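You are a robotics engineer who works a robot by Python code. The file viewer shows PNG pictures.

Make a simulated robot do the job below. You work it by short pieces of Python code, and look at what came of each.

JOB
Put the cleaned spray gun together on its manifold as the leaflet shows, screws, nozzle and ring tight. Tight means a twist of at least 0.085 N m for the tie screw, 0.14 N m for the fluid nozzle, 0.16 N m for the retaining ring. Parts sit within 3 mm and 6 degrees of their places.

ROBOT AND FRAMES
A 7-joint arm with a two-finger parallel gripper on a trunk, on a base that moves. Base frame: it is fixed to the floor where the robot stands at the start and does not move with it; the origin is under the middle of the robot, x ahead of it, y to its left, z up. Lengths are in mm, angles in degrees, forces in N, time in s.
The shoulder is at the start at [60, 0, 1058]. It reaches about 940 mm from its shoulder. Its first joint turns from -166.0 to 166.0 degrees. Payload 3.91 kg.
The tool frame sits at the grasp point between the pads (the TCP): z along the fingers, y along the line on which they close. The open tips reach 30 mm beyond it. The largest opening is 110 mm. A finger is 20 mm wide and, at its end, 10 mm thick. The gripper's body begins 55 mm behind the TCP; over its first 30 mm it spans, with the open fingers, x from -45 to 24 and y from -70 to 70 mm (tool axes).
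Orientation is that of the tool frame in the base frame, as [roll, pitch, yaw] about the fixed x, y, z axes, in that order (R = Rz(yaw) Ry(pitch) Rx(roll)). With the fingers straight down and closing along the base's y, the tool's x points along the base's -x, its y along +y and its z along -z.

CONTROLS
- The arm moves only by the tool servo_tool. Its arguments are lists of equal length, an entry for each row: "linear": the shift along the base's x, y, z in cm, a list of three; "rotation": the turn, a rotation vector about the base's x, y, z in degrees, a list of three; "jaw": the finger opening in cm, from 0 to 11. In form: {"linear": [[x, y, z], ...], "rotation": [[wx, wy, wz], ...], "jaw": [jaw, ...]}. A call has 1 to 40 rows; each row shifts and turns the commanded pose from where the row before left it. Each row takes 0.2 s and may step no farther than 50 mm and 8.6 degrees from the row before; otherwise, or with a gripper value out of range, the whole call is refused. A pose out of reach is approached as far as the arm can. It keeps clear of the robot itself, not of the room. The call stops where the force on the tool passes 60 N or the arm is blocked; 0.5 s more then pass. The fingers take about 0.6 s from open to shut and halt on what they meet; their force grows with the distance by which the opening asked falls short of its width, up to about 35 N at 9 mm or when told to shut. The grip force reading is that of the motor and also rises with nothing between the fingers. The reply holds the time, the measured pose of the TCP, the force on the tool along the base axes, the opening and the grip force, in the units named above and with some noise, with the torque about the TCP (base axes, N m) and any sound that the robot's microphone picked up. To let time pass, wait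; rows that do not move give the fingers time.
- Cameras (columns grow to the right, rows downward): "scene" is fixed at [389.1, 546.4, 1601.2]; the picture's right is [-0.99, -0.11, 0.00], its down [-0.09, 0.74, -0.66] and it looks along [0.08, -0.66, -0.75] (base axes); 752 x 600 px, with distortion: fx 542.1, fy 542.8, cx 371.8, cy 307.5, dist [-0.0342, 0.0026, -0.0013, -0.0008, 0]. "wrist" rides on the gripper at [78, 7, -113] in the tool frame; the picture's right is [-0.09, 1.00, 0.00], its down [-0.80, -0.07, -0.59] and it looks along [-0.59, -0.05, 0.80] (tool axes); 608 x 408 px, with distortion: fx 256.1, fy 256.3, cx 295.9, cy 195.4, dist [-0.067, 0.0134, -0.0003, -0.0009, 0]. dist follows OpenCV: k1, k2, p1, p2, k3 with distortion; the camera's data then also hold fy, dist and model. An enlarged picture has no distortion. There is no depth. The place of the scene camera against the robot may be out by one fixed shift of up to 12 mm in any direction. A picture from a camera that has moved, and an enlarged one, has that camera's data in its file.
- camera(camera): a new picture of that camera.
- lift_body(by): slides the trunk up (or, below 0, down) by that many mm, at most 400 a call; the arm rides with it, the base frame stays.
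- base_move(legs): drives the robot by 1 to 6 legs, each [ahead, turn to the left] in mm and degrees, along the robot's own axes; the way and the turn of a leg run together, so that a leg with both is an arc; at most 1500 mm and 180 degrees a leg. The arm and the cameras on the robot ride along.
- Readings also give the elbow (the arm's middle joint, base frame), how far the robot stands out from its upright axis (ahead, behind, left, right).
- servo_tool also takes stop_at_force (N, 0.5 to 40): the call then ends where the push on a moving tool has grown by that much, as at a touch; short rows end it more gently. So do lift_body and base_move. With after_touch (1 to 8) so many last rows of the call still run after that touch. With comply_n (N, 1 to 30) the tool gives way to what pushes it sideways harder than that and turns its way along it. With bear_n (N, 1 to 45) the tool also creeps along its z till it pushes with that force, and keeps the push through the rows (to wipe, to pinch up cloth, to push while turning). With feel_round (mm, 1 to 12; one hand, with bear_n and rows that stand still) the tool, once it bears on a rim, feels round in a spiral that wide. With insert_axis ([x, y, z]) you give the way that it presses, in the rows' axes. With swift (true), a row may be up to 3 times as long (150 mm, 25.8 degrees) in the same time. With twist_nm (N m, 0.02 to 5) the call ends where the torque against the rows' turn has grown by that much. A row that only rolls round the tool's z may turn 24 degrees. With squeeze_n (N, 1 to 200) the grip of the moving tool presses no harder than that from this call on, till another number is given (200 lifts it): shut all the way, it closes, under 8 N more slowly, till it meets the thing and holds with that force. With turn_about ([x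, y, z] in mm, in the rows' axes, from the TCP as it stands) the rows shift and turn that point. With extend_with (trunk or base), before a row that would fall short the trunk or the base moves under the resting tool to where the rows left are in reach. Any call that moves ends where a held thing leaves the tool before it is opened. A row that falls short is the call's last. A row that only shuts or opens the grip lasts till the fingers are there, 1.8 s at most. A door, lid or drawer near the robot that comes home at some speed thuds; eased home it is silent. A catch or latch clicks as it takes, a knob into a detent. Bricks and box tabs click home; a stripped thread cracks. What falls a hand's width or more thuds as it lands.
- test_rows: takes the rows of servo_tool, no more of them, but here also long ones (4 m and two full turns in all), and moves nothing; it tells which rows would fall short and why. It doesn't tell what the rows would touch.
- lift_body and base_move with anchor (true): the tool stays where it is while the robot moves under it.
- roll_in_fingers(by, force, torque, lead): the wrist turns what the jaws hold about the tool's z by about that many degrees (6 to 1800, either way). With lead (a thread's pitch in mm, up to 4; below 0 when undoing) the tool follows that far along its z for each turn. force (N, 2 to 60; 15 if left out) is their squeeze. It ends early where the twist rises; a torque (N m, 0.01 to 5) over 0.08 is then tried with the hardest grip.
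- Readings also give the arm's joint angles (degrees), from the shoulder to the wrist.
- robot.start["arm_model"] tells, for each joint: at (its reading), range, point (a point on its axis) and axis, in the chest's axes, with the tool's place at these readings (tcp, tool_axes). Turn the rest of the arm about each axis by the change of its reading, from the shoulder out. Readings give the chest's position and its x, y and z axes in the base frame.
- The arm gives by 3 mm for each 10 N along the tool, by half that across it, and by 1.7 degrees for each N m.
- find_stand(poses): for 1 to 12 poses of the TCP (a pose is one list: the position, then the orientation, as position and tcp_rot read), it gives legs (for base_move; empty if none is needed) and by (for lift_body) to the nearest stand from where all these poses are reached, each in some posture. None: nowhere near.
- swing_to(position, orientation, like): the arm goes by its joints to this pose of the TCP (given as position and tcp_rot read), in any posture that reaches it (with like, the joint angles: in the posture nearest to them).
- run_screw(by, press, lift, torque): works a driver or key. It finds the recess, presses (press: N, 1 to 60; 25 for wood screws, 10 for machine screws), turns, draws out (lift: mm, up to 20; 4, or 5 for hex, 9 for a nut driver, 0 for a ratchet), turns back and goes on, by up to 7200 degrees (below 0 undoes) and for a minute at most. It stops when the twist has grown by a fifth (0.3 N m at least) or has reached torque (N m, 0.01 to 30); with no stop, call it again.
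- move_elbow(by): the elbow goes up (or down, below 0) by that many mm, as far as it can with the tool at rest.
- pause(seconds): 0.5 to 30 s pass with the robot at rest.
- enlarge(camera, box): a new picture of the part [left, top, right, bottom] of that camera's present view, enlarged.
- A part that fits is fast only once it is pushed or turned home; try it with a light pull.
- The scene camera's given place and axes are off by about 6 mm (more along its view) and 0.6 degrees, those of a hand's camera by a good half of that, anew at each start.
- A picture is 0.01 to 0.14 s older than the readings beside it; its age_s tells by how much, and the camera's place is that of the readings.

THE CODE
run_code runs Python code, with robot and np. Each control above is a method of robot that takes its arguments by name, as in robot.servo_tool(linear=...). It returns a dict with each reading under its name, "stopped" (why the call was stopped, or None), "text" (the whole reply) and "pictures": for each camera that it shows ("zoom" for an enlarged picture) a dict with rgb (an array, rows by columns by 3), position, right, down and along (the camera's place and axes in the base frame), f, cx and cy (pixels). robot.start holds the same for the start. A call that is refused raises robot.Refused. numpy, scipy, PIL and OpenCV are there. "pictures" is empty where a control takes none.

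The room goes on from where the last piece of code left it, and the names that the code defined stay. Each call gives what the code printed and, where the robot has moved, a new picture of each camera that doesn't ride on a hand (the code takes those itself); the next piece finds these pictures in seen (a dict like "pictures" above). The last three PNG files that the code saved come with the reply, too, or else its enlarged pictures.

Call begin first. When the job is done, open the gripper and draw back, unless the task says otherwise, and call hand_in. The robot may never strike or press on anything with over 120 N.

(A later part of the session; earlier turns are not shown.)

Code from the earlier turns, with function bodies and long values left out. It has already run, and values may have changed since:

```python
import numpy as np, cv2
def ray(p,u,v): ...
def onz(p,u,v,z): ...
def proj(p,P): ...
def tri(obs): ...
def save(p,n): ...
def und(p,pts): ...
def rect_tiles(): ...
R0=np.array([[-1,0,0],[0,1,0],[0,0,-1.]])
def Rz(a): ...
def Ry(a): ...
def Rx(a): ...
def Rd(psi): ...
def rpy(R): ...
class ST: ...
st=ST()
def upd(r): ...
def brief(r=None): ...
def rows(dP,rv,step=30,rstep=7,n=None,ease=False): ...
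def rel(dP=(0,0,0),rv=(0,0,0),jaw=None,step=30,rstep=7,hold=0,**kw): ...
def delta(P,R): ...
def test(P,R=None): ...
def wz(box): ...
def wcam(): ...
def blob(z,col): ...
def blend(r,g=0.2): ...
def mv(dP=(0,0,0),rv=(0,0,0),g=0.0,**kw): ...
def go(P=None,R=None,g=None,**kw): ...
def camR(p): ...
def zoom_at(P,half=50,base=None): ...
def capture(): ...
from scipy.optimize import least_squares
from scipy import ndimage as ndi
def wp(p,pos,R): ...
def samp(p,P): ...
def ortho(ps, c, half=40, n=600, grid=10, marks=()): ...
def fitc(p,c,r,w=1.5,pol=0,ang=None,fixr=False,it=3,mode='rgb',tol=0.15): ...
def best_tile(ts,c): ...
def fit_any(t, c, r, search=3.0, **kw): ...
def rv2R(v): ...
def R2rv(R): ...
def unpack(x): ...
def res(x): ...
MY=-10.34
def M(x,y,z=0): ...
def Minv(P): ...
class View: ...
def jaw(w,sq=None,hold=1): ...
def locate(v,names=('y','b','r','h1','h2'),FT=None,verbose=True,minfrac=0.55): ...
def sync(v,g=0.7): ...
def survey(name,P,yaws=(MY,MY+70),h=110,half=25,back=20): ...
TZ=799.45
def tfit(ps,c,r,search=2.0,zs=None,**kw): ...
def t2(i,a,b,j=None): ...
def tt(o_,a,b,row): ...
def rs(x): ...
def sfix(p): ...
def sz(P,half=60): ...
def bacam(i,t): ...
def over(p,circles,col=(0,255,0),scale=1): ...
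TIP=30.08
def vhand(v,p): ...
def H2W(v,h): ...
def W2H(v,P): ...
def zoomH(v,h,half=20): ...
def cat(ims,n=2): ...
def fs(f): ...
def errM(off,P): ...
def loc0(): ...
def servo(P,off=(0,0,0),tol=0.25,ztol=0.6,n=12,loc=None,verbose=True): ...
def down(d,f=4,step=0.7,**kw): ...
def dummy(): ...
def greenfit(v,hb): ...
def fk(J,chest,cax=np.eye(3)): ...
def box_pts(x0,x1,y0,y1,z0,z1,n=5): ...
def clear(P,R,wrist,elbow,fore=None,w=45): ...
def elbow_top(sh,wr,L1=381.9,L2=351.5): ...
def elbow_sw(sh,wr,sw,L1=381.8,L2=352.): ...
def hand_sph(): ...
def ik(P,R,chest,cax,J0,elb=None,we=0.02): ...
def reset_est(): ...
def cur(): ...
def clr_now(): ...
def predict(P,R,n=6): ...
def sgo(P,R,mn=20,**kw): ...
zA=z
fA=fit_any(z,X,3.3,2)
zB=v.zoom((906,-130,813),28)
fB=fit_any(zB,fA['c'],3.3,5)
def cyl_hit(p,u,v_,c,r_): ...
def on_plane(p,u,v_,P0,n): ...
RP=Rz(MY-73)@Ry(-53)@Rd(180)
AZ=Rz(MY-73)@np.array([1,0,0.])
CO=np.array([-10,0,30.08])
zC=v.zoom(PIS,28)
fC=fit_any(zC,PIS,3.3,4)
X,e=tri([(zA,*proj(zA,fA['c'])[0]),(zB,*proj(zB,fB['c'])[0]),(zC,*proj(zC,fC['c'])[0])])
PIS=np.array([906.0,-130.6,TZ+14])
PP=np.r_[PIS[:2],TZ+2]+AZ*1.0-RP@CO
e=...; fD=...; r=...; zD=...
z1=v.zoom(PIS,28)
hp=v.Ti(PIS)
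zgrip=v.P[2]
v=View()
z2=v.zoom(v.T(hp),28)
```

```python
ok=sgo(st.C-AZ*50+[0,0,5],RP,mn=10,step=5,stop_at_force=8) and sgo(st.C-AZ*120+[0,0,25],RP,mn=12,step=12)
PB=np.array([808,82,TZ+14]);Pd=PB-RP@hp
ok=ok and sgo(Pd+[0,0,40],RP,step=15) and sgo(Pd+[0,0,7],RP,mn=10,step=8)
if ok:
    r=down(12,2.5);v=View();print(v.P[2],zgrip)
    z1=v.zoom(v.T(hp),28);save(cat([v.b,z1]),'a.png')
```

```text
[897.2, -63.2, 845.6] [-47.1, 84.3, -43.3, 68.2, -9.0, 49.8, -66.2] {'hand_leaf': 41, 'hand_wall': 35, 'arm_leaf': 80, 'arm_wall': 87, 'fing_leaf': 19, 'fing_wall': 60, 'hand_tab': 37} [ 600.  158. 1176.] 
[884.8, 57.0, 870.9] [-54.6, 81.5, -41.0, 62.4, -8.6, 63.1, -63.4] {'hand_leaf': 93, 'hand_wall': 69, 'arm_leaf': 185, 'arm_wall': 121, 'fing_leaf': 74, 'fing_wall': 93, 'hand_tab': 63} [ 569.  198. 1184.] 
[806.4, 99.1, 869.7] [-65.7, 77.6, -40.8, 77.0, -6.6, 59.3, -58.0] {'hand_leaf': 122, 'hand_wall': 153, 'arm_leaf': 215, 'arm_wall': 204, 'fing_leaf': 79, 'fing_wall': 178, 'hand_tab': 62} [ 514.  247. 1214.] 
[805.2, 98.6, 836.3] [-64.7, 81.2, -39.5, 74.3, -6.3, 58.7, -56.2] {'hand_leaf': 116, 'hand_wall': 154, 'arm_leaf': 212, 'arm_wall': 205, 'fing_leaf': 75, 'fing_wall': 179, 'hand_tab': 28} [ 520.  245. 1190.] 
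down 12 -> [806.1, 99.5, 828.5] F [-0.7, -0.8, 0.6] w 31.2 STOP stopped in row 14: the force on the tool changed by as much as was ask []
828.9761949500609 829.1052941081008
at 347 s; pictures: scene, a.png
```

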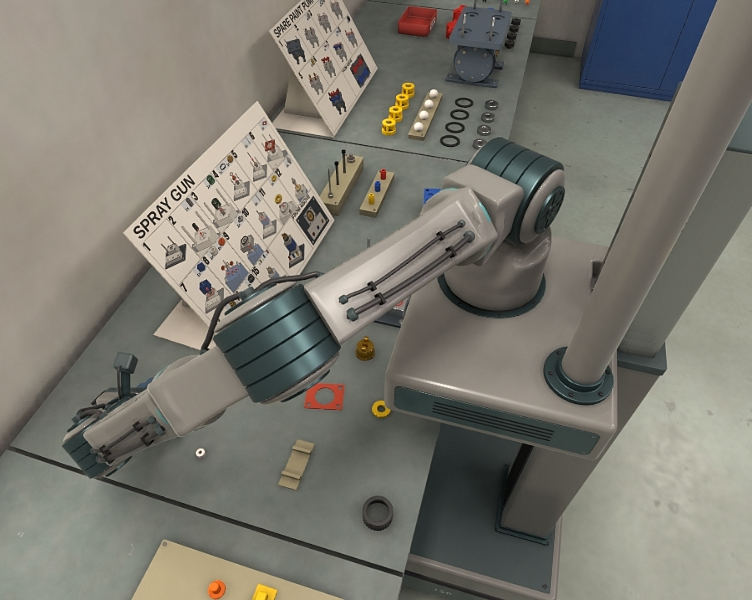

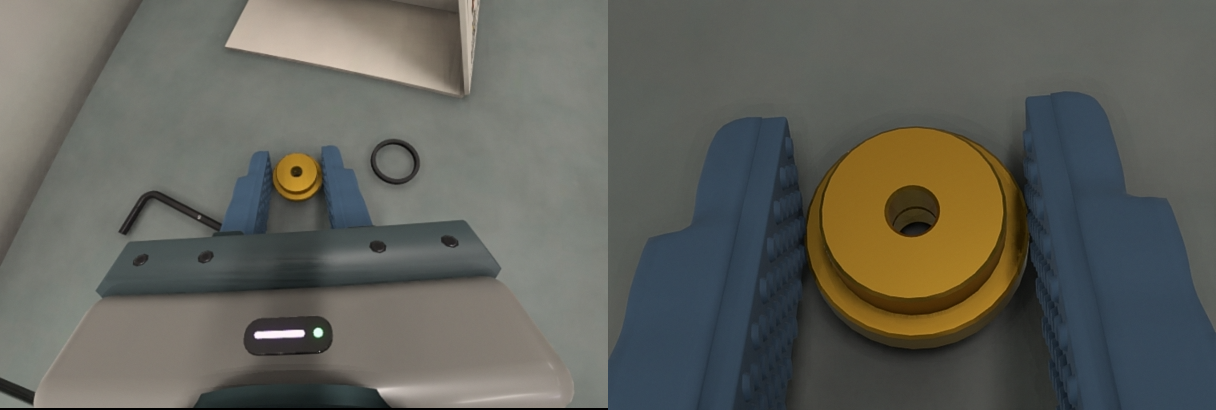

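```python
jaw(46);mv((0,0,30),step=6)
ok=sgo((800,130,960),RP) and sgo((780,150,1020),Rz(MY-73)@Ry(-20)@Rd(180)) and sgo((770,150,1030),Rd(80))
r=upd(robot.move_elbow(by=60));print(r['joint angles'],clr_now())
ok=ok and sgo((770,120,980),Rd(30));
go((775,90,940));v=View();ZP=[v.zoom(PB,25)];ZO=[v.zoom((744,69,802),25)]
ok=ok and sgo((775,110,940),Rd(-40));v=View();ZP.append(v.zoom(PB,25));ZO.append(v.zoom((744,69,802),25))
print(tfit(ZP,PB,3.3,4),tfit(ZP,PB,12.7,4));print(tfit(ZO,(744,69,802.5),16,3),tfit(ZO,(744,69,802.5),13,3))
save(cat(ZP+ZO),'a.png')
```

```text
[801.9, 132.2, 959.6] [-68.7, 68.0, -41.8, 78.5, -9.7, 66.7, -60.4] {'hand_leaf': 172, 'hand_wall': 164, 'arm_leaf': 262, 'arm_wall': 216, 'fing_leaf': 103, 'fing_wall': 181, 'hand_tab': 151} [ 491.  246. 1275.] 
[778.5, 149.9, 1019.5] [-60.6, 45.2, -31.9, 92.0, 3.7, 54.0, -73.5] {'hand_leaf': 147, 'hand_wall': 180, 'arm_leaf': 235, 'arm_wall': 214, 'fing_leaf': 140, 'fing_wall': 208, 'hand_tab': 254} [ 482.  162. 1406.] 
[768.7, 148.3, 1030.7] [-50.4, 37.3, -24.8, 98.9, 20.1, 48.0, -73.7] {'hand_leaf': 123, 'hand_wall': 187, 'arm_leaf': 195, 'arm_wall': 203, 'fing_leaf': 144, 'fing_wall': 219, 'hand_tab': 286} [ 487.  104. 1442.] 
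[-44.7, 36.1, -16.9, 98.8, 13.5, 47.0, -68.6] ({'hand_leaf': 123, 'hand_wall': 188, 'arm_leaf': 194, 'arm_wall': 202, 'fing_leaf': 144, 'fing_wall': 219, 'hand_tab': 286}, array([ 495.,   84., 1446.]))
[771.2, 119.0, 981.3] [-48.0, 41.6, -25.5, 101.9, 25.6, 42.0, -31.1] {'hand_leaf': 68, 'hand_wall': 186, 'arm_leaf': 141, 'arm_wall': 196, 'fing_leaf': 89, 'fing_wall': 217, 'hand_tab': 237} [ 509.  107. 1422.] 
[774.2, 111.2, 940.4] [-56.4, 50.9, -39.2, 101.9, 44.8, 43.9, 23.8] {'hand_leaf': 66, 'hand_wall': 185, 'arm_leaf': 111, 'arm_wall': 191, 'fing_leaf': 78, 'fing_wall': 218, 'hand_tab': 196} [ 514.  159. 1378.] 
(array([807.85,  84.36, 815.12]), [np.float64(3.8), np.float64(3.41)], [0.84, 0.78], [0.21, 0.21]) (array([807.79,  84.28, 814.73]), [np.float64(12.71), np.float64(12.72)], [0.74, 0.85], [0.02, 0.02])
(array([743.3 ,  68.14, 801.75]), [np.float64(16.17), np.float64(16.06)], [1.0, 0.86], [0.09, 0.09]) (array([743.24,  68.07, 801.51]), [np.float64(13.03), np.float64(13.25)], [0.93, 0.88], [0.18, 0.18])
at 360 s; pictures: scene, a.png
```

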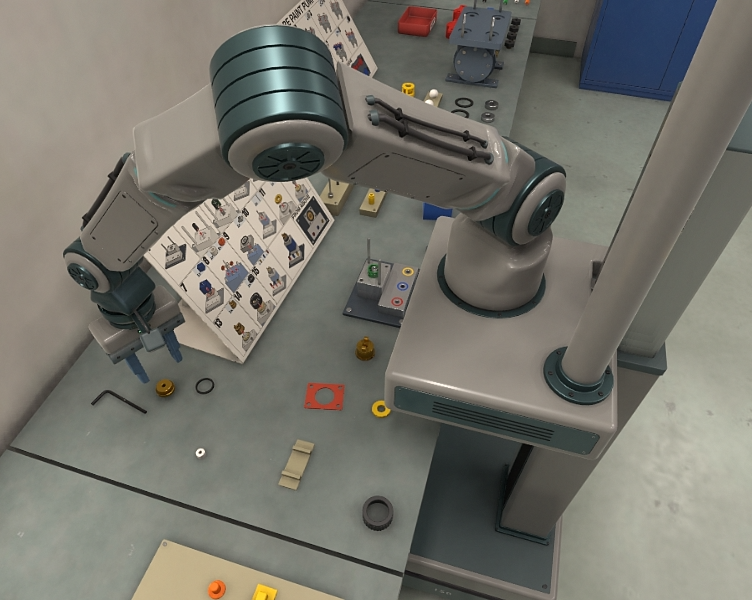

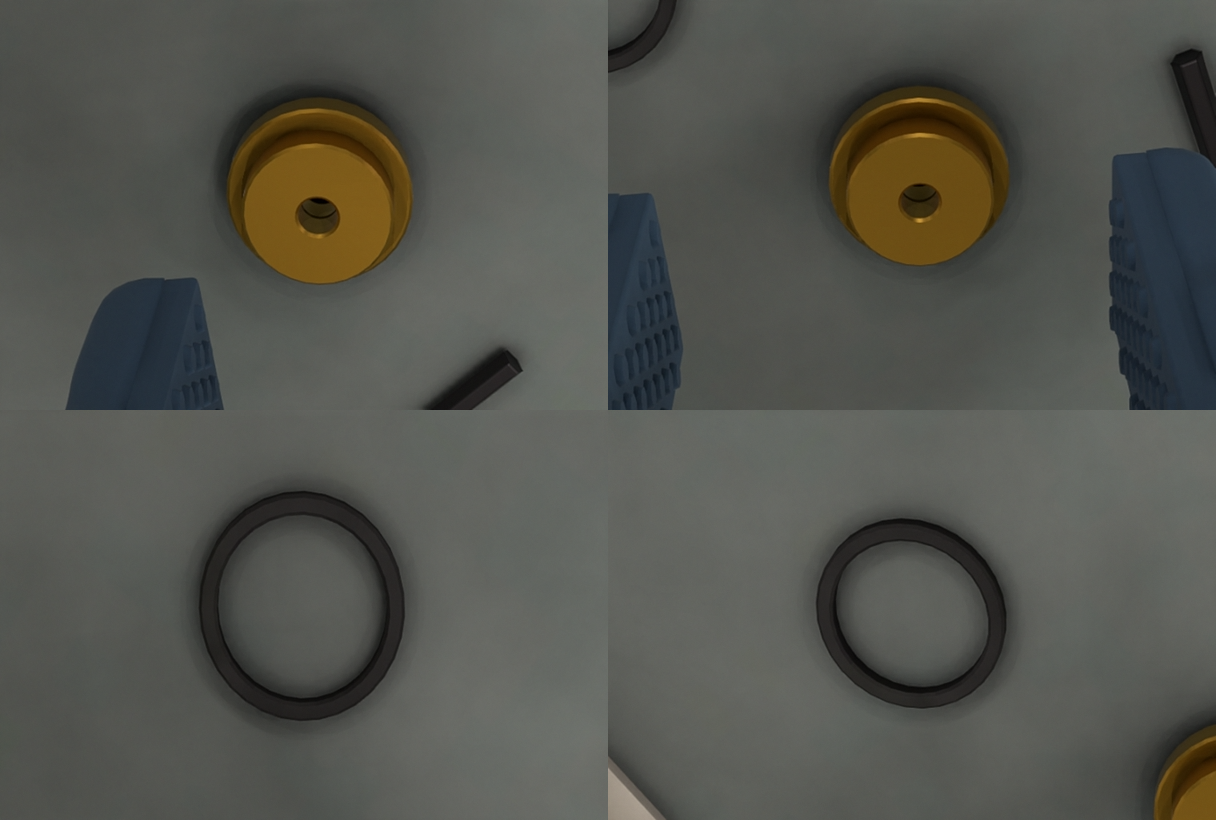

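```python
OR=np.array([743.3,68.1,TZ+3]);PB=np.array([807.8,84.3,TZ+14.5])
J,ch,cax=cur()
for y in range(-140,61,20):
    o_=[]
    for Q in (OR,PB):
        P=np.r_[Q[:2],TZ+30];Jn,e=ik(P,Rd(y),ch,cax,J);q=fk(Jn,ch,cax);c=clear(P,Rd(y),q[0][5],q[0][3],q[0][4]);o_.append((c['hand_leaf'],c['arm_leaf'],c['fing_leaf']))
    print(y,o_,Jn.round(0))
dummy()
```

```text
-140 [(5, 50, 35), (36, 45, 68)] [-55.  71. -45.  93.  66.  47. 110.]
-120 [(6, 50, 46), (40, 45, 77)] [-54.  70. -43.  93.  64.  46.  91.]
-100 [(13, 50, 52), (41, 45, 83)] [-52.  69. -41.  93.  61.  44.  72.]
-80 [(11, 50, 40), (36, 45, 72)] [-51.  67. -38.  93.  59.  42.  53.]
-60 [(6, 50, 31), (30, 45, 65)] [-49.  66. -35.  93.  55.  40.  35.]
-40 [(14, 50, 26), (26, 45, 61)] [-47.  65. -32.  93.  51.  38.  18.]
-20 [(1, 50, 26), (28, 45, 61)] [-44.  63. -28.  93.  45.  36.   1.]
0 [(2, 50, 25), (26, 45, 61)] [-41.  62. -23.  93.  38.  34. -14.]
20 [(2, 50, 28), (31, 45, 63)] [-37.  61. -18.  93.  31.  32. -29.]
40 [(5, 50, 35), (21, 45, 68)] [-34.  60. -13.  93.  22.  30. -43.]
60 [(21, 50, 46), (-7, 45, 77)] [-30.  59.  -8.  93.  14.  29. -56.]
at 360 s; pictures: a.png
```

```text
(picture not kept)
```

```python
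RO=Rd(-100);jaw(42)
ok=sgo((760,130,960),Rd(-70)) and sgo((743.3,90,920),RO) and sgo((743.3,68.1,TZ+TIP+10),RO,mn=10,step=6,stop_at_force=5)
def ringfit(z,c,ro,ri,h,s=2.5):
    # top face: outer far arc + inner near arc relative to the camera; returns centre at top height
    f=fit_any(z,c,ro,s);c=f['c'] if f else np.array(c,float)
    a=np.degrees(np.arctan2(*(c-z['position'])[[1,0]]))
    fo=fitc(z,c,ro,w=1.0,ang=a+np.arange(-95,96,2.));fb=fitc(z,c-[0,0,h],ro,w=1.0,ang=a+180+np.arange(-85,86,2.))
    fi=fitc(z,c,ri,w=1.0,ang=a+180+np.arange(-85,86,2.)) if ri else None
    print(' top-far',fs(fo),'\n bottom-near',fs(fb),'\n inner-near',fs(fi));return fo,fb,fi
v=View();z=v.zoom(OR,22);fo,fb,fi=ringfit(z,OR,16,13.3,3);e=fo['c']-v.P;print(e)
mv((e[0],e[1],0),hold=2,stop_at_force=4);r=down(14,2.5);v=View();print(v.P)
z=v.zoom(OR,22);fo,fb,fi=ringfit(z,OR,16,13.3,3);print(W2H(v,fo['c']).round(2))
save(cat([v.b,z]),'a.png')
```

```text
[759.0, 130.2, 959.8] [-64.6, 51.3, -47.2, 103.7, 49.8, 48.2, 52.4] {'hand_leaf': 97, 'hand_wall': 191, 'arm_leaf': 143, 'arm_wall': 211, 'fing_leaf': 113, 'fing_wall': 227, 'hand_tab': 215} [ 483.  188. 1378.] 
[742.4, 88.7, 920.2] [-63.4, 55.2, -48.8, 109.5, 59.7, 45.5, 70.2] {'hand_leaf': 45, 'hand_wall': 203, 'arm_leaf': 103, 'arm_wall': 218, 'fing_leaf': 75, 'fing_wall': 236, 'hand_tab': 176} [ 498.  195. 1356.] 
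[743.0, 68.1, 840.9] [-56.4, 62.7, -41.2, 107.8, 68.1, 39.0, 61.8] {'hand_leaf': 13, 'hand_wall': 198, 'arm_leaf': 55, 'arm_wall': 213, 'fing_leaf': 52, 'fing_wall': 232, 'hand_tab': 96} [ 541.  186. 1309.] 
 top-far c=[743.52  68.27 802.45] r=15.93 frac=1.0 sd=0.027 
 bottom-near c=[743.49  68.16 799.45] r=15.97 frac=1.0 sd=0.029 
 inner-near c=[743.52  68.26 802.45] r=13.11 frac=0.93 sd=0.053
[  0.30114263   0.12585662 -37.56895823]
down 14 -> [743.3, 67.2, 831.1] F [-0.4, 0.3, 0.7] w 42.4 STOP stopped in row 18: the force on the tool changed by as much as was ask []
[743.48226969  68.12513454 830.53959939]
 top-far c=[743.6   67.09 802.45] r=16.12 frac=0.98 sd=0.032 
 bottom-near c=[743.57  67.02 799.45] r=16.12 frac=0.97 sd=0.031 
 inner-near c=[743.6   67.08 802.45] r=13.25 frac=0.93 sd=0.056
[  0.94   0.27 -28.09]
at 373 s; pictures: scene, a.png
```

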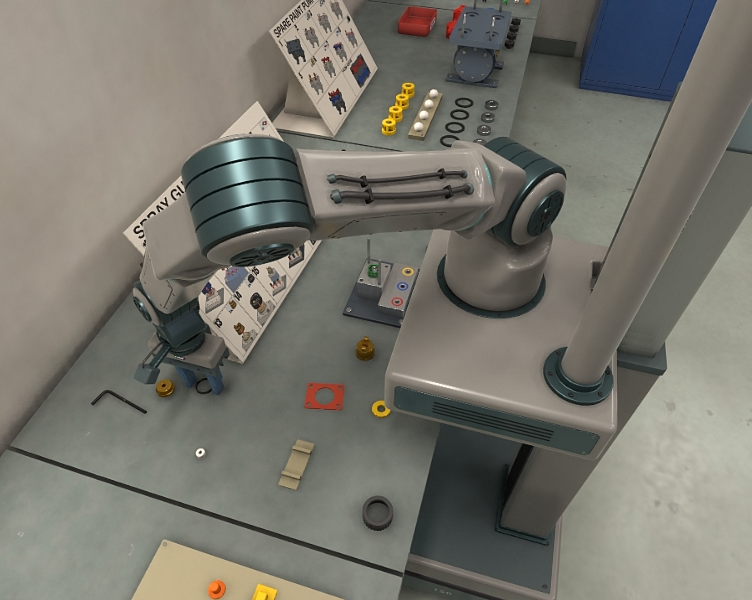

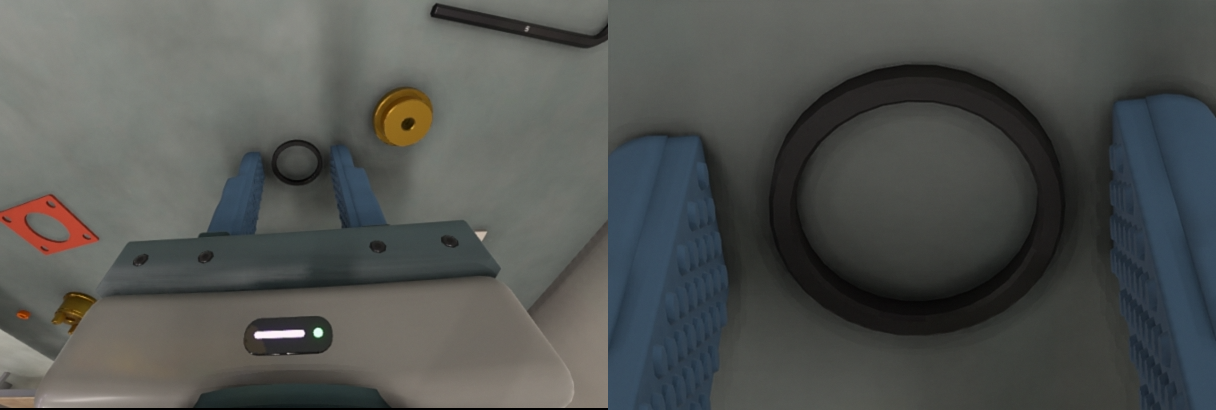

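```python
jaw(0,sq=8,hold=3);brief()
def inhand_ring(hz,ro,ri,h,half=22):
    v=View();z=zoomH(v,(0,0,hz),half);fo,fb,fi=ringfit(z,np.array([0,0,hz]),ro,ri,h);return v,z,fo,fb,fi
v,z1,fo,fb,fi=inhand_ring(-27.1,16,13.15,3)
mv((0,0,28),step=5,hold=2,stop_at_force=6);brief()
v,z2,fo,fb,fi=inhand_ring(-27.1,16,13.15,3)
save(cat([z1,z2]),'a.png')
```

```text
t=374.7 P=[742.8, 66.9, 831.2] rot=[180.0, 0.3, 79.9] F=[-0.18, -0.06, 0.36] T=[0.0, 0.02, 0.02] w=30.4 g=9.7 J=[-55.7, 63.7, -40.1, 107.4, 69.1, 37.9, 61.1]  ["joints allow a turn about the tool's z of: [110.0, -340.0]"]
 top-far c=[  1.28  -0.61 -27.1 ] r=16.32 frac=0.84 sd=0.088 
 bottom-near c=[  1.51  -0.04 -30.1 ] r=16.25 frac=0.8 sd=0.073 
 inner-near c=[  1.33   0.14 -27.1 ] r=13.22 frac=0.77 sd=0.057
t=376.5 P=[743.0, 69.0, 858.8] rot=[179.9, 0.2, 79.8] F=[-0.41, -0.37, 0.14] T=[0.0, -0.06, -0.01] w=30.4 g=10.0 J=[-57.2, 60.5, -42.4, 108.8, 66.0, 39.6, 63.1]  ["joints allow a turn about the tool's z of: [110.0, -340.0]"]
 top-far c=[  1.21  -0.61 -27.1 ] r=16.38 frac=0.83 sd=0.078 
 bottom-near c=[  1.53  -0.11 -30.1 ] r=16.26 frac=0.92 sd=0.08 
 inner-near c=[  1.76   0.09 -27.1 ] r=13.60 frac=0.91 sd=0.071
at 377 s; pictures: scene, a.png
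```

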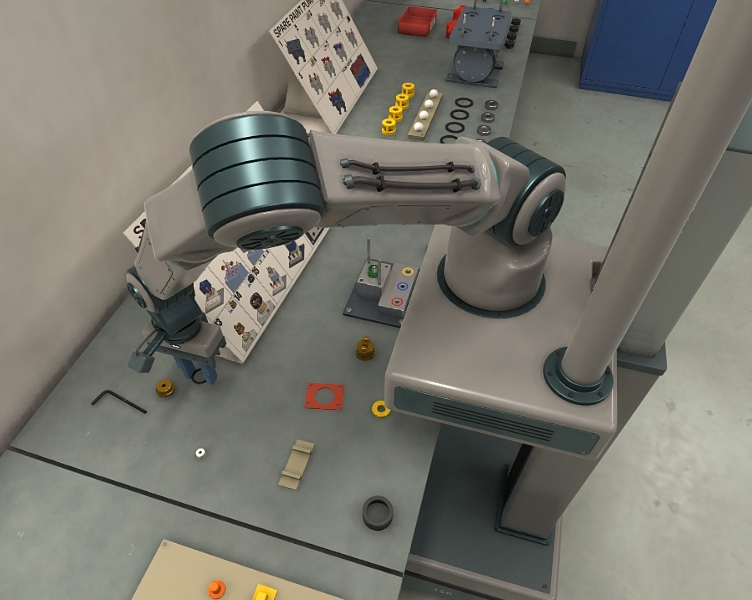

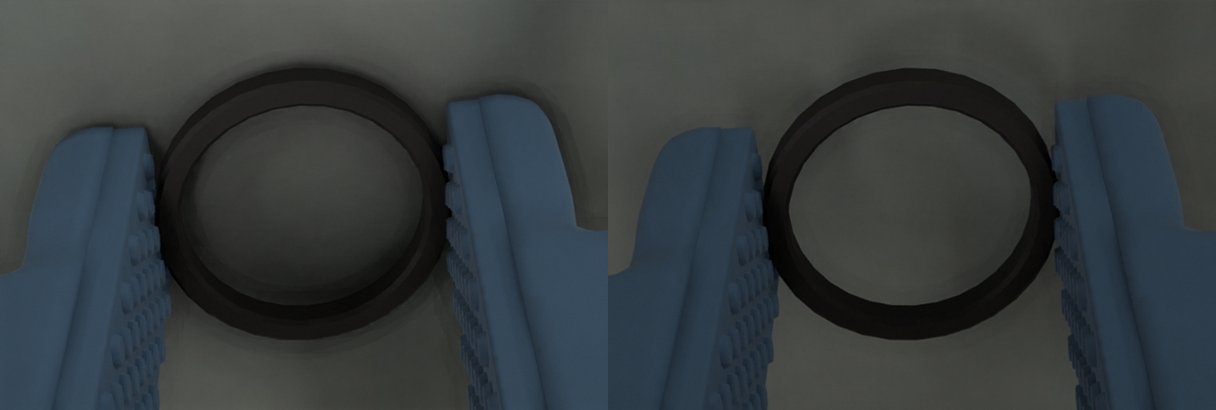

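```python
def edges_along(p,uv,nrm,w):
    s=np.arange(-w-2,w+2.01,0.25);Q=(uv[:,None,:]+nrm[:,None,:]*s[None,:,None]).astype(np.float32)
    im=cv2.remap(p['rgb'].astype(np.float32),Q[...,0],Q[...,1],cv2.INTER_CUBIC,borderMode=cv2.BORDER_REPLICATE)
    g=np.linalg.norm(ndi.gaussian_filter1d(im,3,axis=1,order=1),axis=-1);g[:,:8]=0;g[:,-8:]=0
    i=g.argmax(1);h,w_=p['rgb'].shape[:2]
    ok=(uv[:,0]>3)&(uv[:,0]<w_-4)&(uv[:,1]>3)&(uv[:,1]<h-4)&(i>8)&(i<len(s)-9)&(g.max(1)>0.35)
    return uv+nrm*s[i][:,None],ok
def posefit(ps,circ,c0,prior=(5,5,1.0,5,5),ws=(10,6,4,3),tilt0=(0,0),yaw=0):
    # circ: list of (r,z,side,halfangle[,(dx,dy)]); side 'far'/'near'/'all' relative to camera
    if isinstance(ps,dict): ps=[ps]
    x=np.r_[c0,tilt0].astype(float);x0=x.copy()
    def model(x,p,dth=0):
        R=rv2R([x[3],x[4],0]);out=[]
        for c_ in circ:
            r_,z_,side,ha=c_[:4];o=Rz(yaw)@np.r_[c_[4] if len(c_)>4 else (0,0),0]
            a=np.degrees(np.arctan2(*(np.array(c0)+o-p['position'])[[1,0]]))+(180 if side=='near' else 0)
            th=np.radians(a+np.linspace(-ha,ha,int(max(16,min(ha/1.5,r_*ha/12))))+dth)
            out.append(x[:3]+(o+np.stack([r_*np.cos(th),r_*np.sin(th),np.full(len(th),float(z_))],1))@R.T)
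        return proj(p,np.vstack(out))
    for w in ws:
        D=[]
        for p in ps:
            uv=model(x,p);t=model(x,p,0.5)-uv;t/=np.linalg.norm(t,axis=1)[:,None];n=np.stack([t[:,1],-t[:,0]],1)
            E,ok=edges_along(p,uv,n,w);D.append((p,E,n,ok))
        f=lambda q:np.concatenate([(((model(q,p)-E)*n).sum(1))[ok] for p,E,n,ok in D]+[(q-x0)/np.array(prior)*3])
        s=least_squares(f,x,loss='cauchy',f_scale=0.8);x=s.x
    e=s.fun[:-5];N=sum(len(d[3]) for d in D)
    return dict(c=x[:3],tilt=x[3:],frac=round((abs(e)<1.2).sum()/N,2),sd=round(float(np.std(e[abs(e)<1.2])),2),uv=[model(x,p) for p in ps])
def pf(f): return f"c={f['c'].round(2)} tilt={f['tilt'].round(1)} frac={f['frac']} sd={f['sd']}"
def draw(p,f,i=0,col=(0,255,0)):
    im=p['rgb'].copy()
    for q in f['uv'][i]: cv2.circle(im,(int(q[0]*16),int(q[1]*16)),12,col,-1,cv2.LINE_AA,4)
    return im
ORC=[(15.95,0,'far',75),(15.95,-3,'near',75),(13.2,0,'near',80),(13.2,-3,'far',70)]
f0=posefit(vhand(v,z),ORC,(1,0,-27.1),prior=(5,5,5,10,10));print('before',pf(f0))
f=posefit(z2,ORC,(1.3,0,-27.1),prior=(5,5,5,10,10));print('held',pf(f))
save(cv2.resize(draw(z2,f),None,fx=2,fy=2),'a.png')
```

```text
before c=[  0.23   0.32 -26.76] tilt=[-0.   0.4] frac=0.98 sd=0.24
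held c=[  0.17  -0.03 -24.83] tilt=[-3.5  0.5] frac=0.97 sd=0.23
at 377 s; pictures: a.png
```

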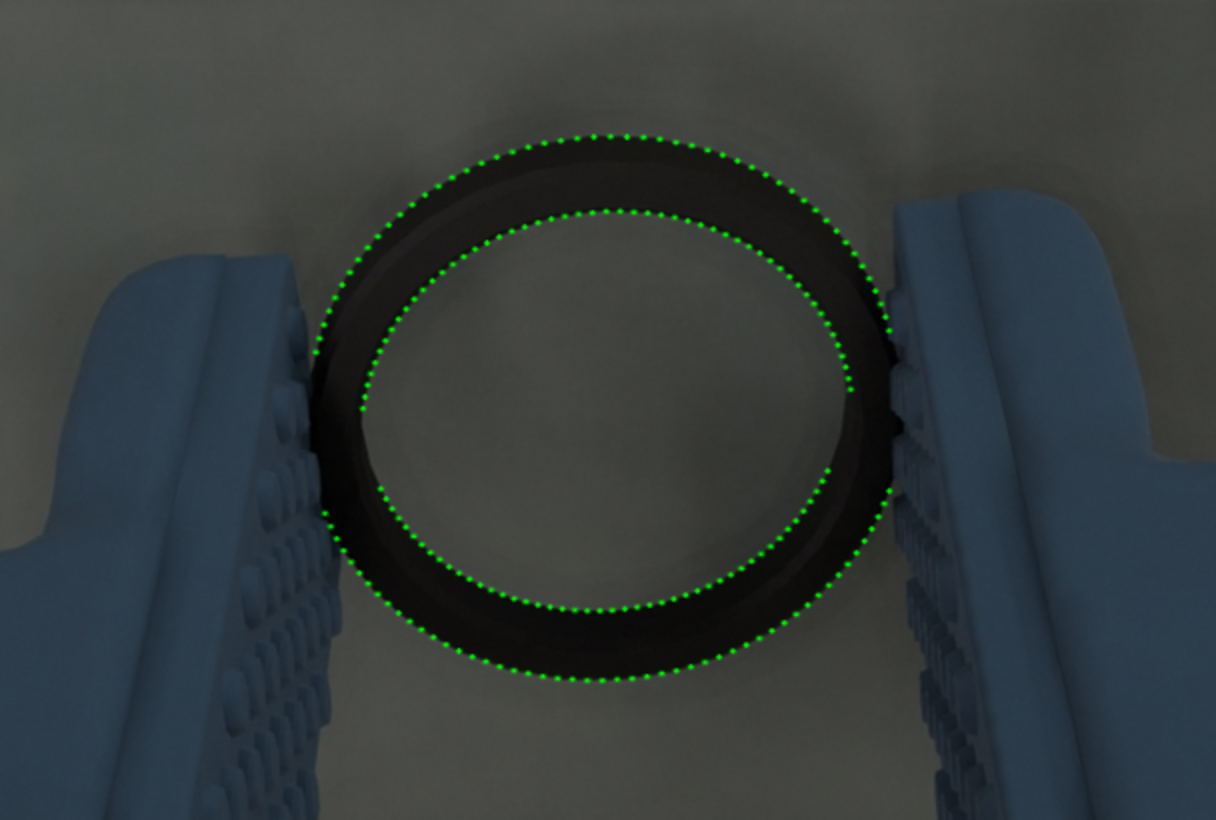

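```python
ring_h=f['c'].copy();ring_t=f['tilt'].copy()
RL=Rz(-100)@rv2R([-ring_t[0],-ring_t[1],0])@R0
offR=ring_h+rv2R([*ring_t,0])@[0,0,-3]
def Pfor(Pw,off,R): return np.array(Pw,float)-R@R0.T@np.array(off,float)
PB=np.array([807.8,84.3,TZ+14])
ok=sgo(Pfor(PB+[0,0,16],offR,RL),RL,mn=10,step=10)
v=View();z=v.zoom(PB,26)
def level(v,p): return v.fix(p)
for c_ in [(13,-.5,'far',60),(3.4,0,'all',180),(16,-11.5,'near',70),(16,-7.5,'near',70)]:
    a=np.degrees(np.arctan2(*(PB-z['position'])[[1,0]]))+(180 if c_[2]=='near' else 0)
    print(c_,fs(fitc(z,PB+[0,0,c_[1]],c_[0],w=1.5,ang=a+np.linspace(-c_[3],c_[3],80))))
save(cv2.resize(over(z,[(PB,12.5),(PB,3.4),(PB-[0,0,12],16)]),None,fx=2,fy=2),'a.png')
```

```text
[806.1, 84.5, 856.4] [-56.3, 66.2, -44.9, 96.6, 64.3, 43.0, 69.6] {'hand_leaf': 41, 'hand_wall': 143, 'arm_leaf': 56, 'arm_wall': 166, 'fing_leaf': 83, 'fing_wall': 179, 'hand_tab': 107} [ 547.  189. 1290.] 
(13, -0.5, 'far', 60) c=[805.81  84.92 812.95] r=15.58 frac=0.66 sd=0.079
(3.4, 0, 'all', 180) c=[807.02  85.6  813.45] r=2.76 frac=0.49 sd=0.102
(16, -11.5, 'near', 70) c=[806.63  83.03 801.95] r=16.20 frac=0.96 sd=0.028
(16, -7.5, 'near', 70) c=[806.96  85.01 805.95] r=15.77 frac=0.82 sd=0.025
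at 378 s; pictures: scene, a.png
```

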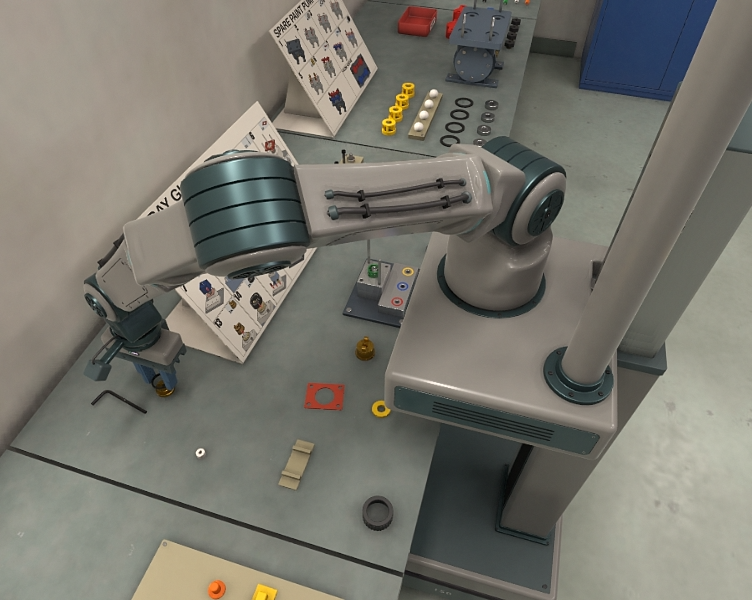

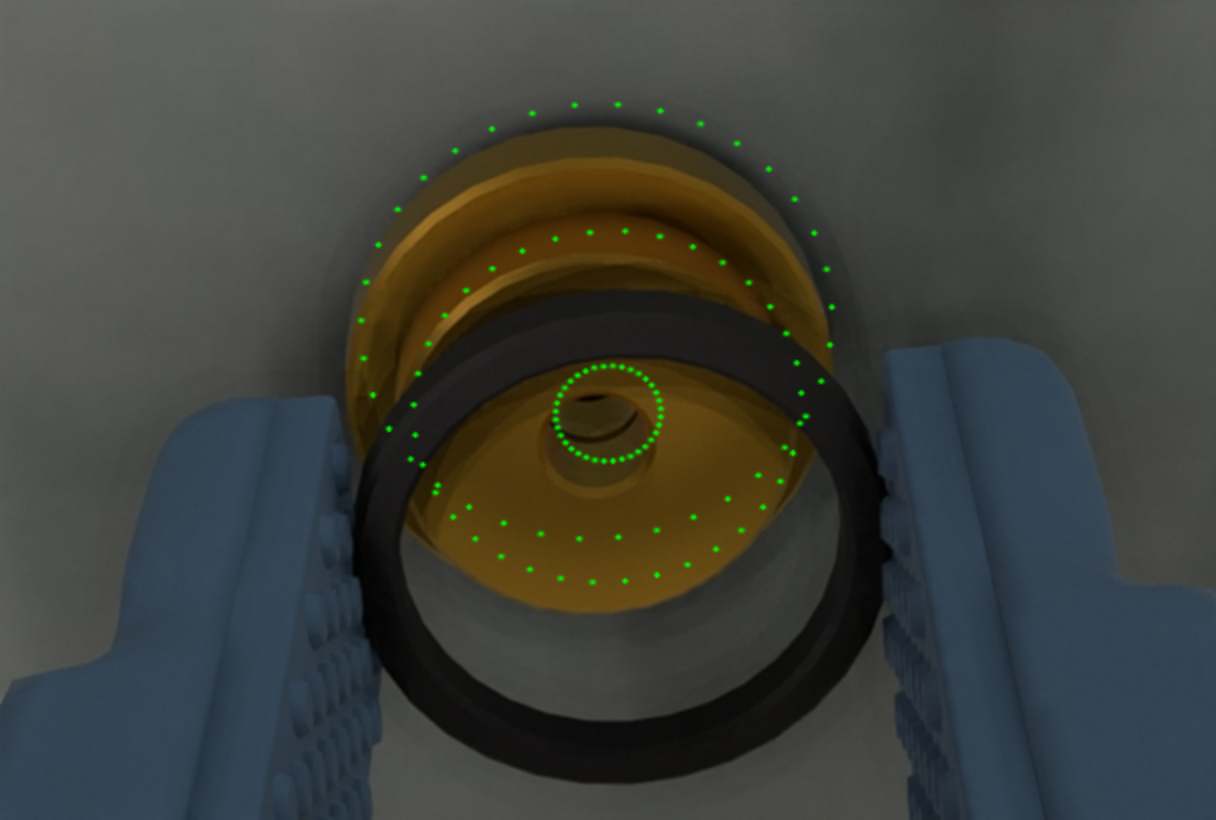

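```python
def profile(p,c,rr,zz,side='near',ha=85,top=8):
    g=cv2.GaussianBlur(p['rgb'].astype(np.float32),(0,0),0.8)
    gx=cv2.Sobel(g,cv2.CV_32F,1,0)/8;gy=cv2.Sobel(g,cv2.CV_32F,0,1)/8
    a=np.degrees(np.arctan2(*(np.array(c)-p['position'])[[1,0]]))+(180 if side=='near' else 0)
    th=np.radians(a+np.linspace(-ha,ha,90));S=np.zeros((len(zz),len(rr)))
    for i,z_ in enumerate(zz):
        P=np.array(c)+np.stack([rr[:,None]*np.cos(th),rr[:,None]*np.sin(th),np.full((len(rr),len(th)),z_)],-1)
        uv=proj(p,P.reshape(-1,3)).reshape(len(rr),len(th),2).astype(np.float32)
        t=np.gradient(uv,axis=1);t/=np.linalg.norm(t,axis=-1,keepdims=True)
        X=cv2.remap(gx,uv[...,0],uv[...,1],1);Y=cv2.remap(gy,uv[...,0],uv[...,1],1)
        S[i]=np.sqrt(np.linalg.norm(X*t[...,1:2]-Y*t[...,0:1],axis=-1)).mean(1)
    mx=(ndi.maximum_filter(S,size=(15,9))==S);I=np.argwhere(mx);I=sorted(I,key=lambda q:-S[tuple(q)])[:top]
    return [(round(float(rr[j]),2),round(float(zz[i]),1),round(float(S[i,j]),2)) for i,j in I]
for p in ZP:
    f_=fit_any(p,(807.8,84.3,TZ+15),3.4,1.5);ff=fitc(p,f_['c'],12.7,w=.6,ang=np.degrees(np.arctan2(*(f_['c']-p['position'])[[1,0]]))+np.linspace(-90,90,80));print(fs(f_),fs(ff))
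    print(profile(p,ff['c'],np.arange(11,17.5,.05),np.arange(-15,2,.1)))
p=zB;f_=fit_any(p,(906.4,-130,TZ+15),3.4,1.5);print(fs(f_));print(profile(p,f_['c'],np.arange(11,17.5,.05),np.arange(-15,2,.1)))
dummy()
```

```text
c=[808.39  84.43 814.45] r=3.81 frac=0.84 sd=0.049 c=[808.3   84.4  814.45] r=12.43 frac=1.0 sd=0.026
[(16.15, -7.5, 4.36), (12.35, -1.9, 4.06), (13.55, -14.5, 3.1), (16.05, -12.8, 2.92), (13.65, -12.3, 2.63), (12.85, -14.4, 2.57), (12.2, -6.8, 2.28), (11.0, -12.8, 2.27)]
c=[807.89  84.18 814.45] r=3.42 frac=0.75 sd=0.085 c=[808.19  83.94 814.45] r=12.39 frac=1.0 sd=0.025
[(16.1, -7.6, 4.36), (12.9, -0.5, 4.16), (16.3, -5.3, 3.65), (13.15, -12.9, 3.56), (15.6, -7.0, 3.55), (13.0, -15.0, 3.52), (15.85, -13.3, 2.78), (12.7, -6.5, 2.38)]
c=[ 906.34 -129.99  814.45] r=3.35 frac=0.8 sd=0.07
[(16.1, -7.1, 4.28), (12.7, -0.3, 3.82), (16.1, -12.2, 3.79), (16.1, -5.7, 3.49), (15.65, -6.4, 3.43), (13.2, -11.5, 3.14), (12.9, -12.0, 3.14), (11.65, -13.7, 3.08)]
at 378 s; pictures: a.png
```

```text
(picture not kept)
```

```python
PC=[(16.1,-7.5,'near',65),(16.1,-12.5,'near',65),(12.4,0,'far',45),(3.4,0,'far',80)]
def locP(guess,show=False):
    v=View();z=v.zoom(guess,26);f=posefit(z,PC,guess,prior=(5,5,1.5,0.3,0.3),ws=(9,6,4,3));v.f=f;v.z=z;return v,f
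f=posefit(z,PC,(807,83,TZ+15),prior=(5,5,1.5,0.3,0.3),ws=(9,6,4,3));print(pf(f),H2W(v,offR).round(2))
PB=f['c'].copy();im0=draw(z,f)
e=f['c']+[0,0,5]-H2W(v,offR);mv(e,step=4,hold=2,stop_at_force=4)
v,f=locP(PB);print(pf(f),(f['c']-H2W(v,offR)).round(2))
save(cat([im0,draw(v.z,f)]),'a.png')
```

```text
c=[806.77  83.86 816.37] tilt=[-0.  0.] frac=0.83 sd=0.28 [807.54  84.03 828.73]
c=[807.31  83.84 815.71] tilt=[-0. -0.] frac=0.79 sd=0.21 [ 1.2   0.89 -6.47]
at 379 s; pictures: scene, a.png
```

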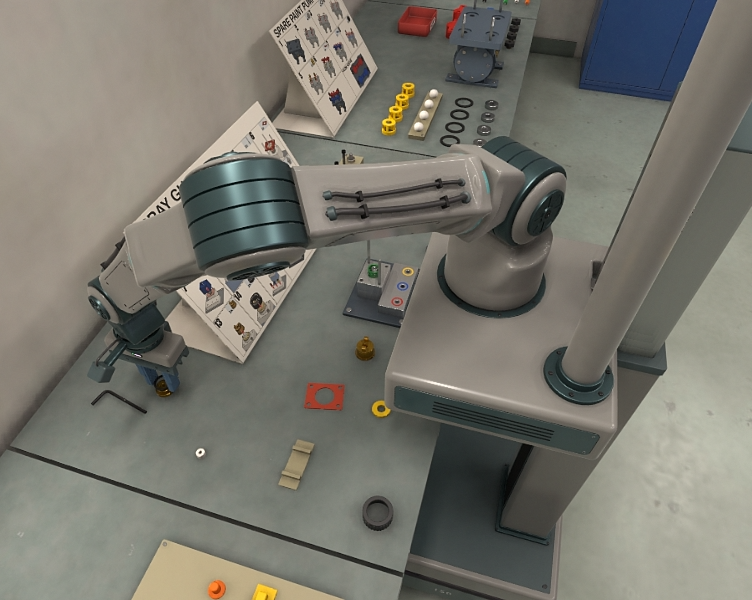

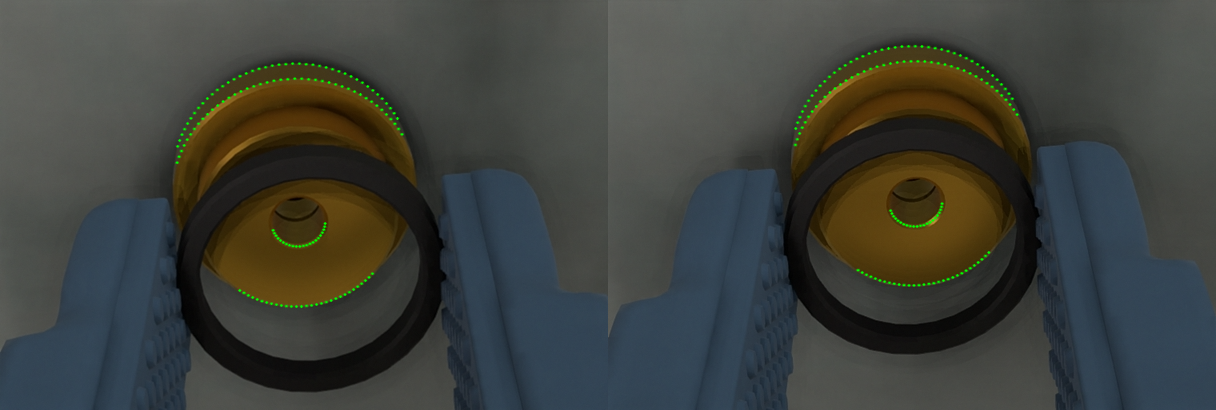

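```python
def servo_rel(meas,dz,tol=0.25,ztol=0.6,n=12):
    log=[]
    for i in range(n):
        e=meas()+[0,0,dz];log.append(e.round(2).tolist())
        if (np.linalg.norm(e[:2])<tol and abs(e[2])<ztol) or i==n-1: break
        mv(np.where(abs(e)>1.3,0.9*e,0.55*e),hold=2,step=3)
    print('servo',log if len(log)<5 else (log[:1]+['..%d..'%len(log)]+log[-2:]));return e
def measP():
    global v,f
    v,f=locP(PB);return f['c']-H2W(v,offR)
PB=np.array([807.3,83.9,TZ+16])
servo_rel(measP,1.8,tol=0.3)
r=down(3.5,2.5,step=0.5);print(measP().round(2),pf(f))
fr=posefit(vhand(v,v.z),ORC[:3],ring_h,prior=(5,5,5,10,10),tilt0=ring_t,ws=(5,3,3));print(pf(fr))
save(cv2.resize(draw(v.z,f),None,fx=1.5,fy=1.5),'a.png')
```

```text
servo [[1.18, 0.86, -4.73], '..7..', [-0.14, 0.11, 1.06], [-0.21, -0.01, 0.32]]
down 3.5 -> [807.4, 84.2, 841.6] F [-0.25, -0.06, 0.33] w 30.4  []
[ 0.15 -0.28  2.69] c=[808.01  83.56 816.23] tilt=[-0.  0.] frac=0.83 sd=0.23
c=[-1.200e-01 -1.000e-02 -2.426e+01] tilt=[-3.6  1.3] frac=0.78 sd=0.34
at 386 s; pictures: scene, a.png
```

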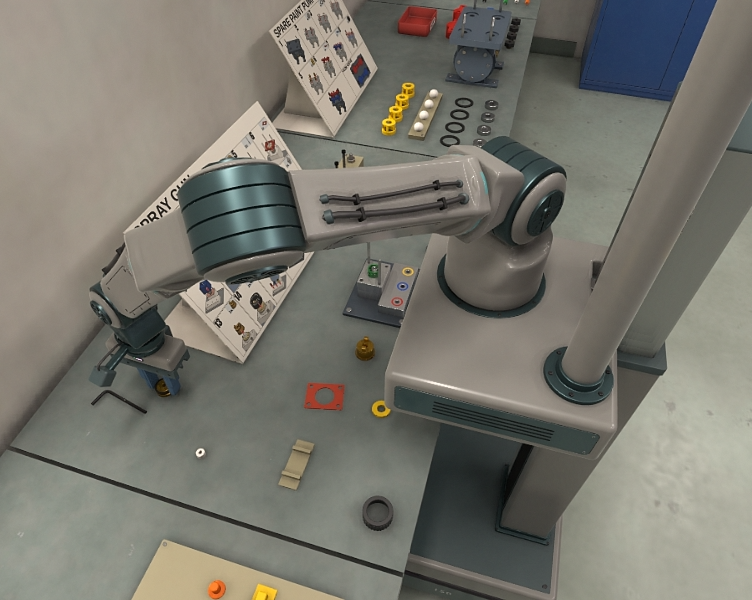

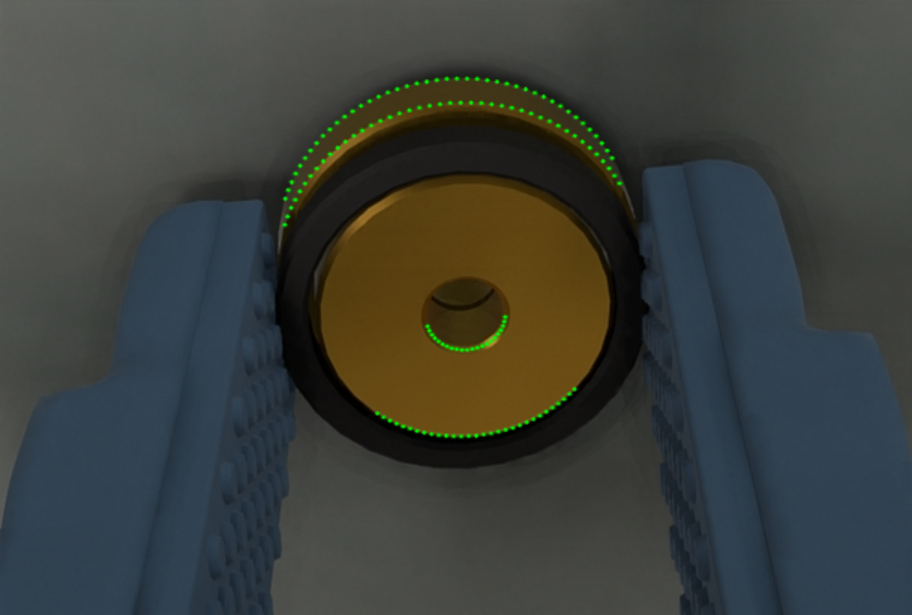

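```python
r=down(5,6,step=0.5);print(measP().round(2),pf(f));brief()
save(cv2.resize(draw(v.z,f),None,fx=1.5,fy=1.5),'a.png')
```

```text
down 5 -> [807.9, 84.2, 841.2] F [-1.3, -0.5, 1.4] w 30.4 STOP stopped in row 10: the force on the tool changed by as much as was ask []
[ 0.27 -0.25  3.65] c=[808.23  83.56 816.54] tilt=[-0. -0.] frac=0.74 sd=0.49
t=388.2 P=[807.9, 84.2, 841.2] rot=[176.5, 0.8, 79.9] F=[-1.3, -0.5, 1.4] T=[0.02, 0.02, 0.0] w=30.4 g=10.4 J=[-55.7, 67.7, -43.7, 95.9, 64.9, 41.6, 69.5] STOP:stopped in row 10: the force on the tool changed by as much as was asked; the commanded pose now lies on the row's line, as far along as the tool got ["joints allow a turn about the tool's z of: [100.0, -330.0]", "stopped in row 10: the force on the tool changed by as much as was asked; the commanded pose now lies on the row's line, as far along as the tool got"]
at 388 s; pictures: scene, a.png
```

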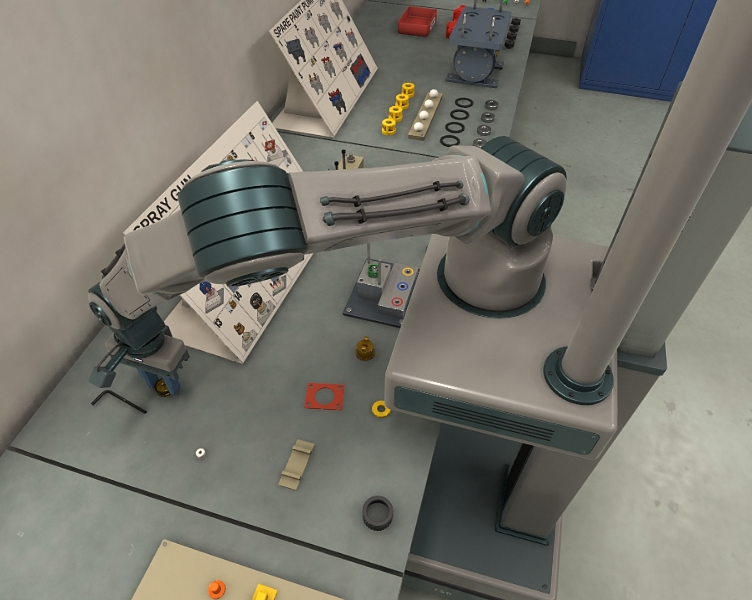

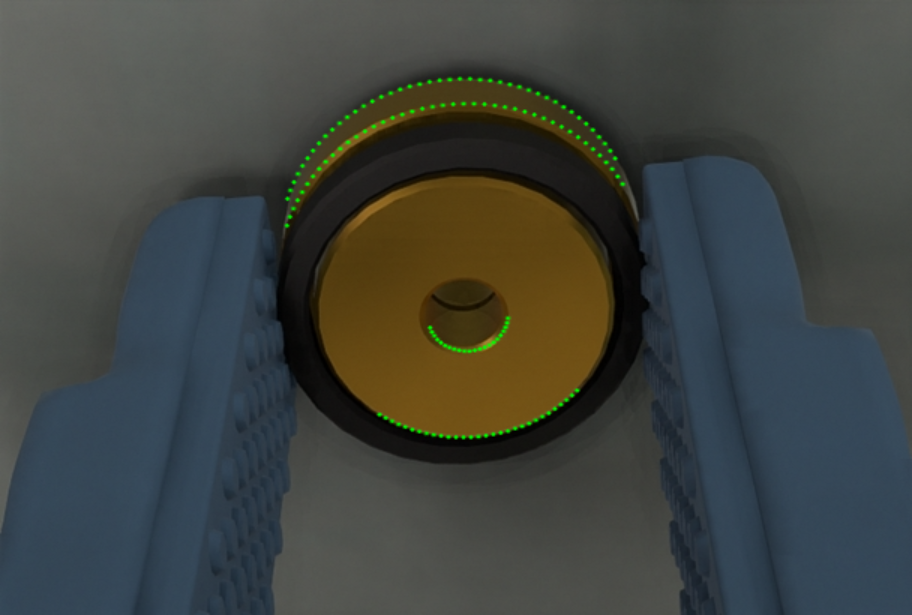

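```python
jaw(40);mv((0,0,14),step=4,hold=2)
go(np.r_[PB[:2],TZ+TIP+24],Rd(-100));v,f=locP(PB);print(pf(f))
def ringon(v,f):
    z=v.z
    return profile(z,f['c'],np.arange(12.5,17,.05),np.arange(-15,2,.1),top=6),profile(z,f['c'],np.arange(12,17,.05),np.arange(-10,2,.1),side='far',ha=70,top=4)
print(ringon(v,f))
save(cat([cv2.resize(v.z['rgb'],None,fx=1.5,fy=1.5),sz(PB,30)]),'a.png')
```

```text
c=[807.17  83.49 816.46] tilt=[ 4.3 -0. ] frac=0.78 sd=0.48
([(12.95, -1.5, 5.68), (16.5, -6.5, 3.6), (15.65, -8.5, 3.27), (13.35, -4.8, 3.12), (16.1, -13.8, 3.11), (14.15, -3.2, 2.4)], [(12.95, -1.8, 5.65), (16.8, -5.8, 3.66), (15.35, -3.4, 3.51), (16.65, -8.1, 2.8)])
at 391 s; pictures: scene, a.png
```

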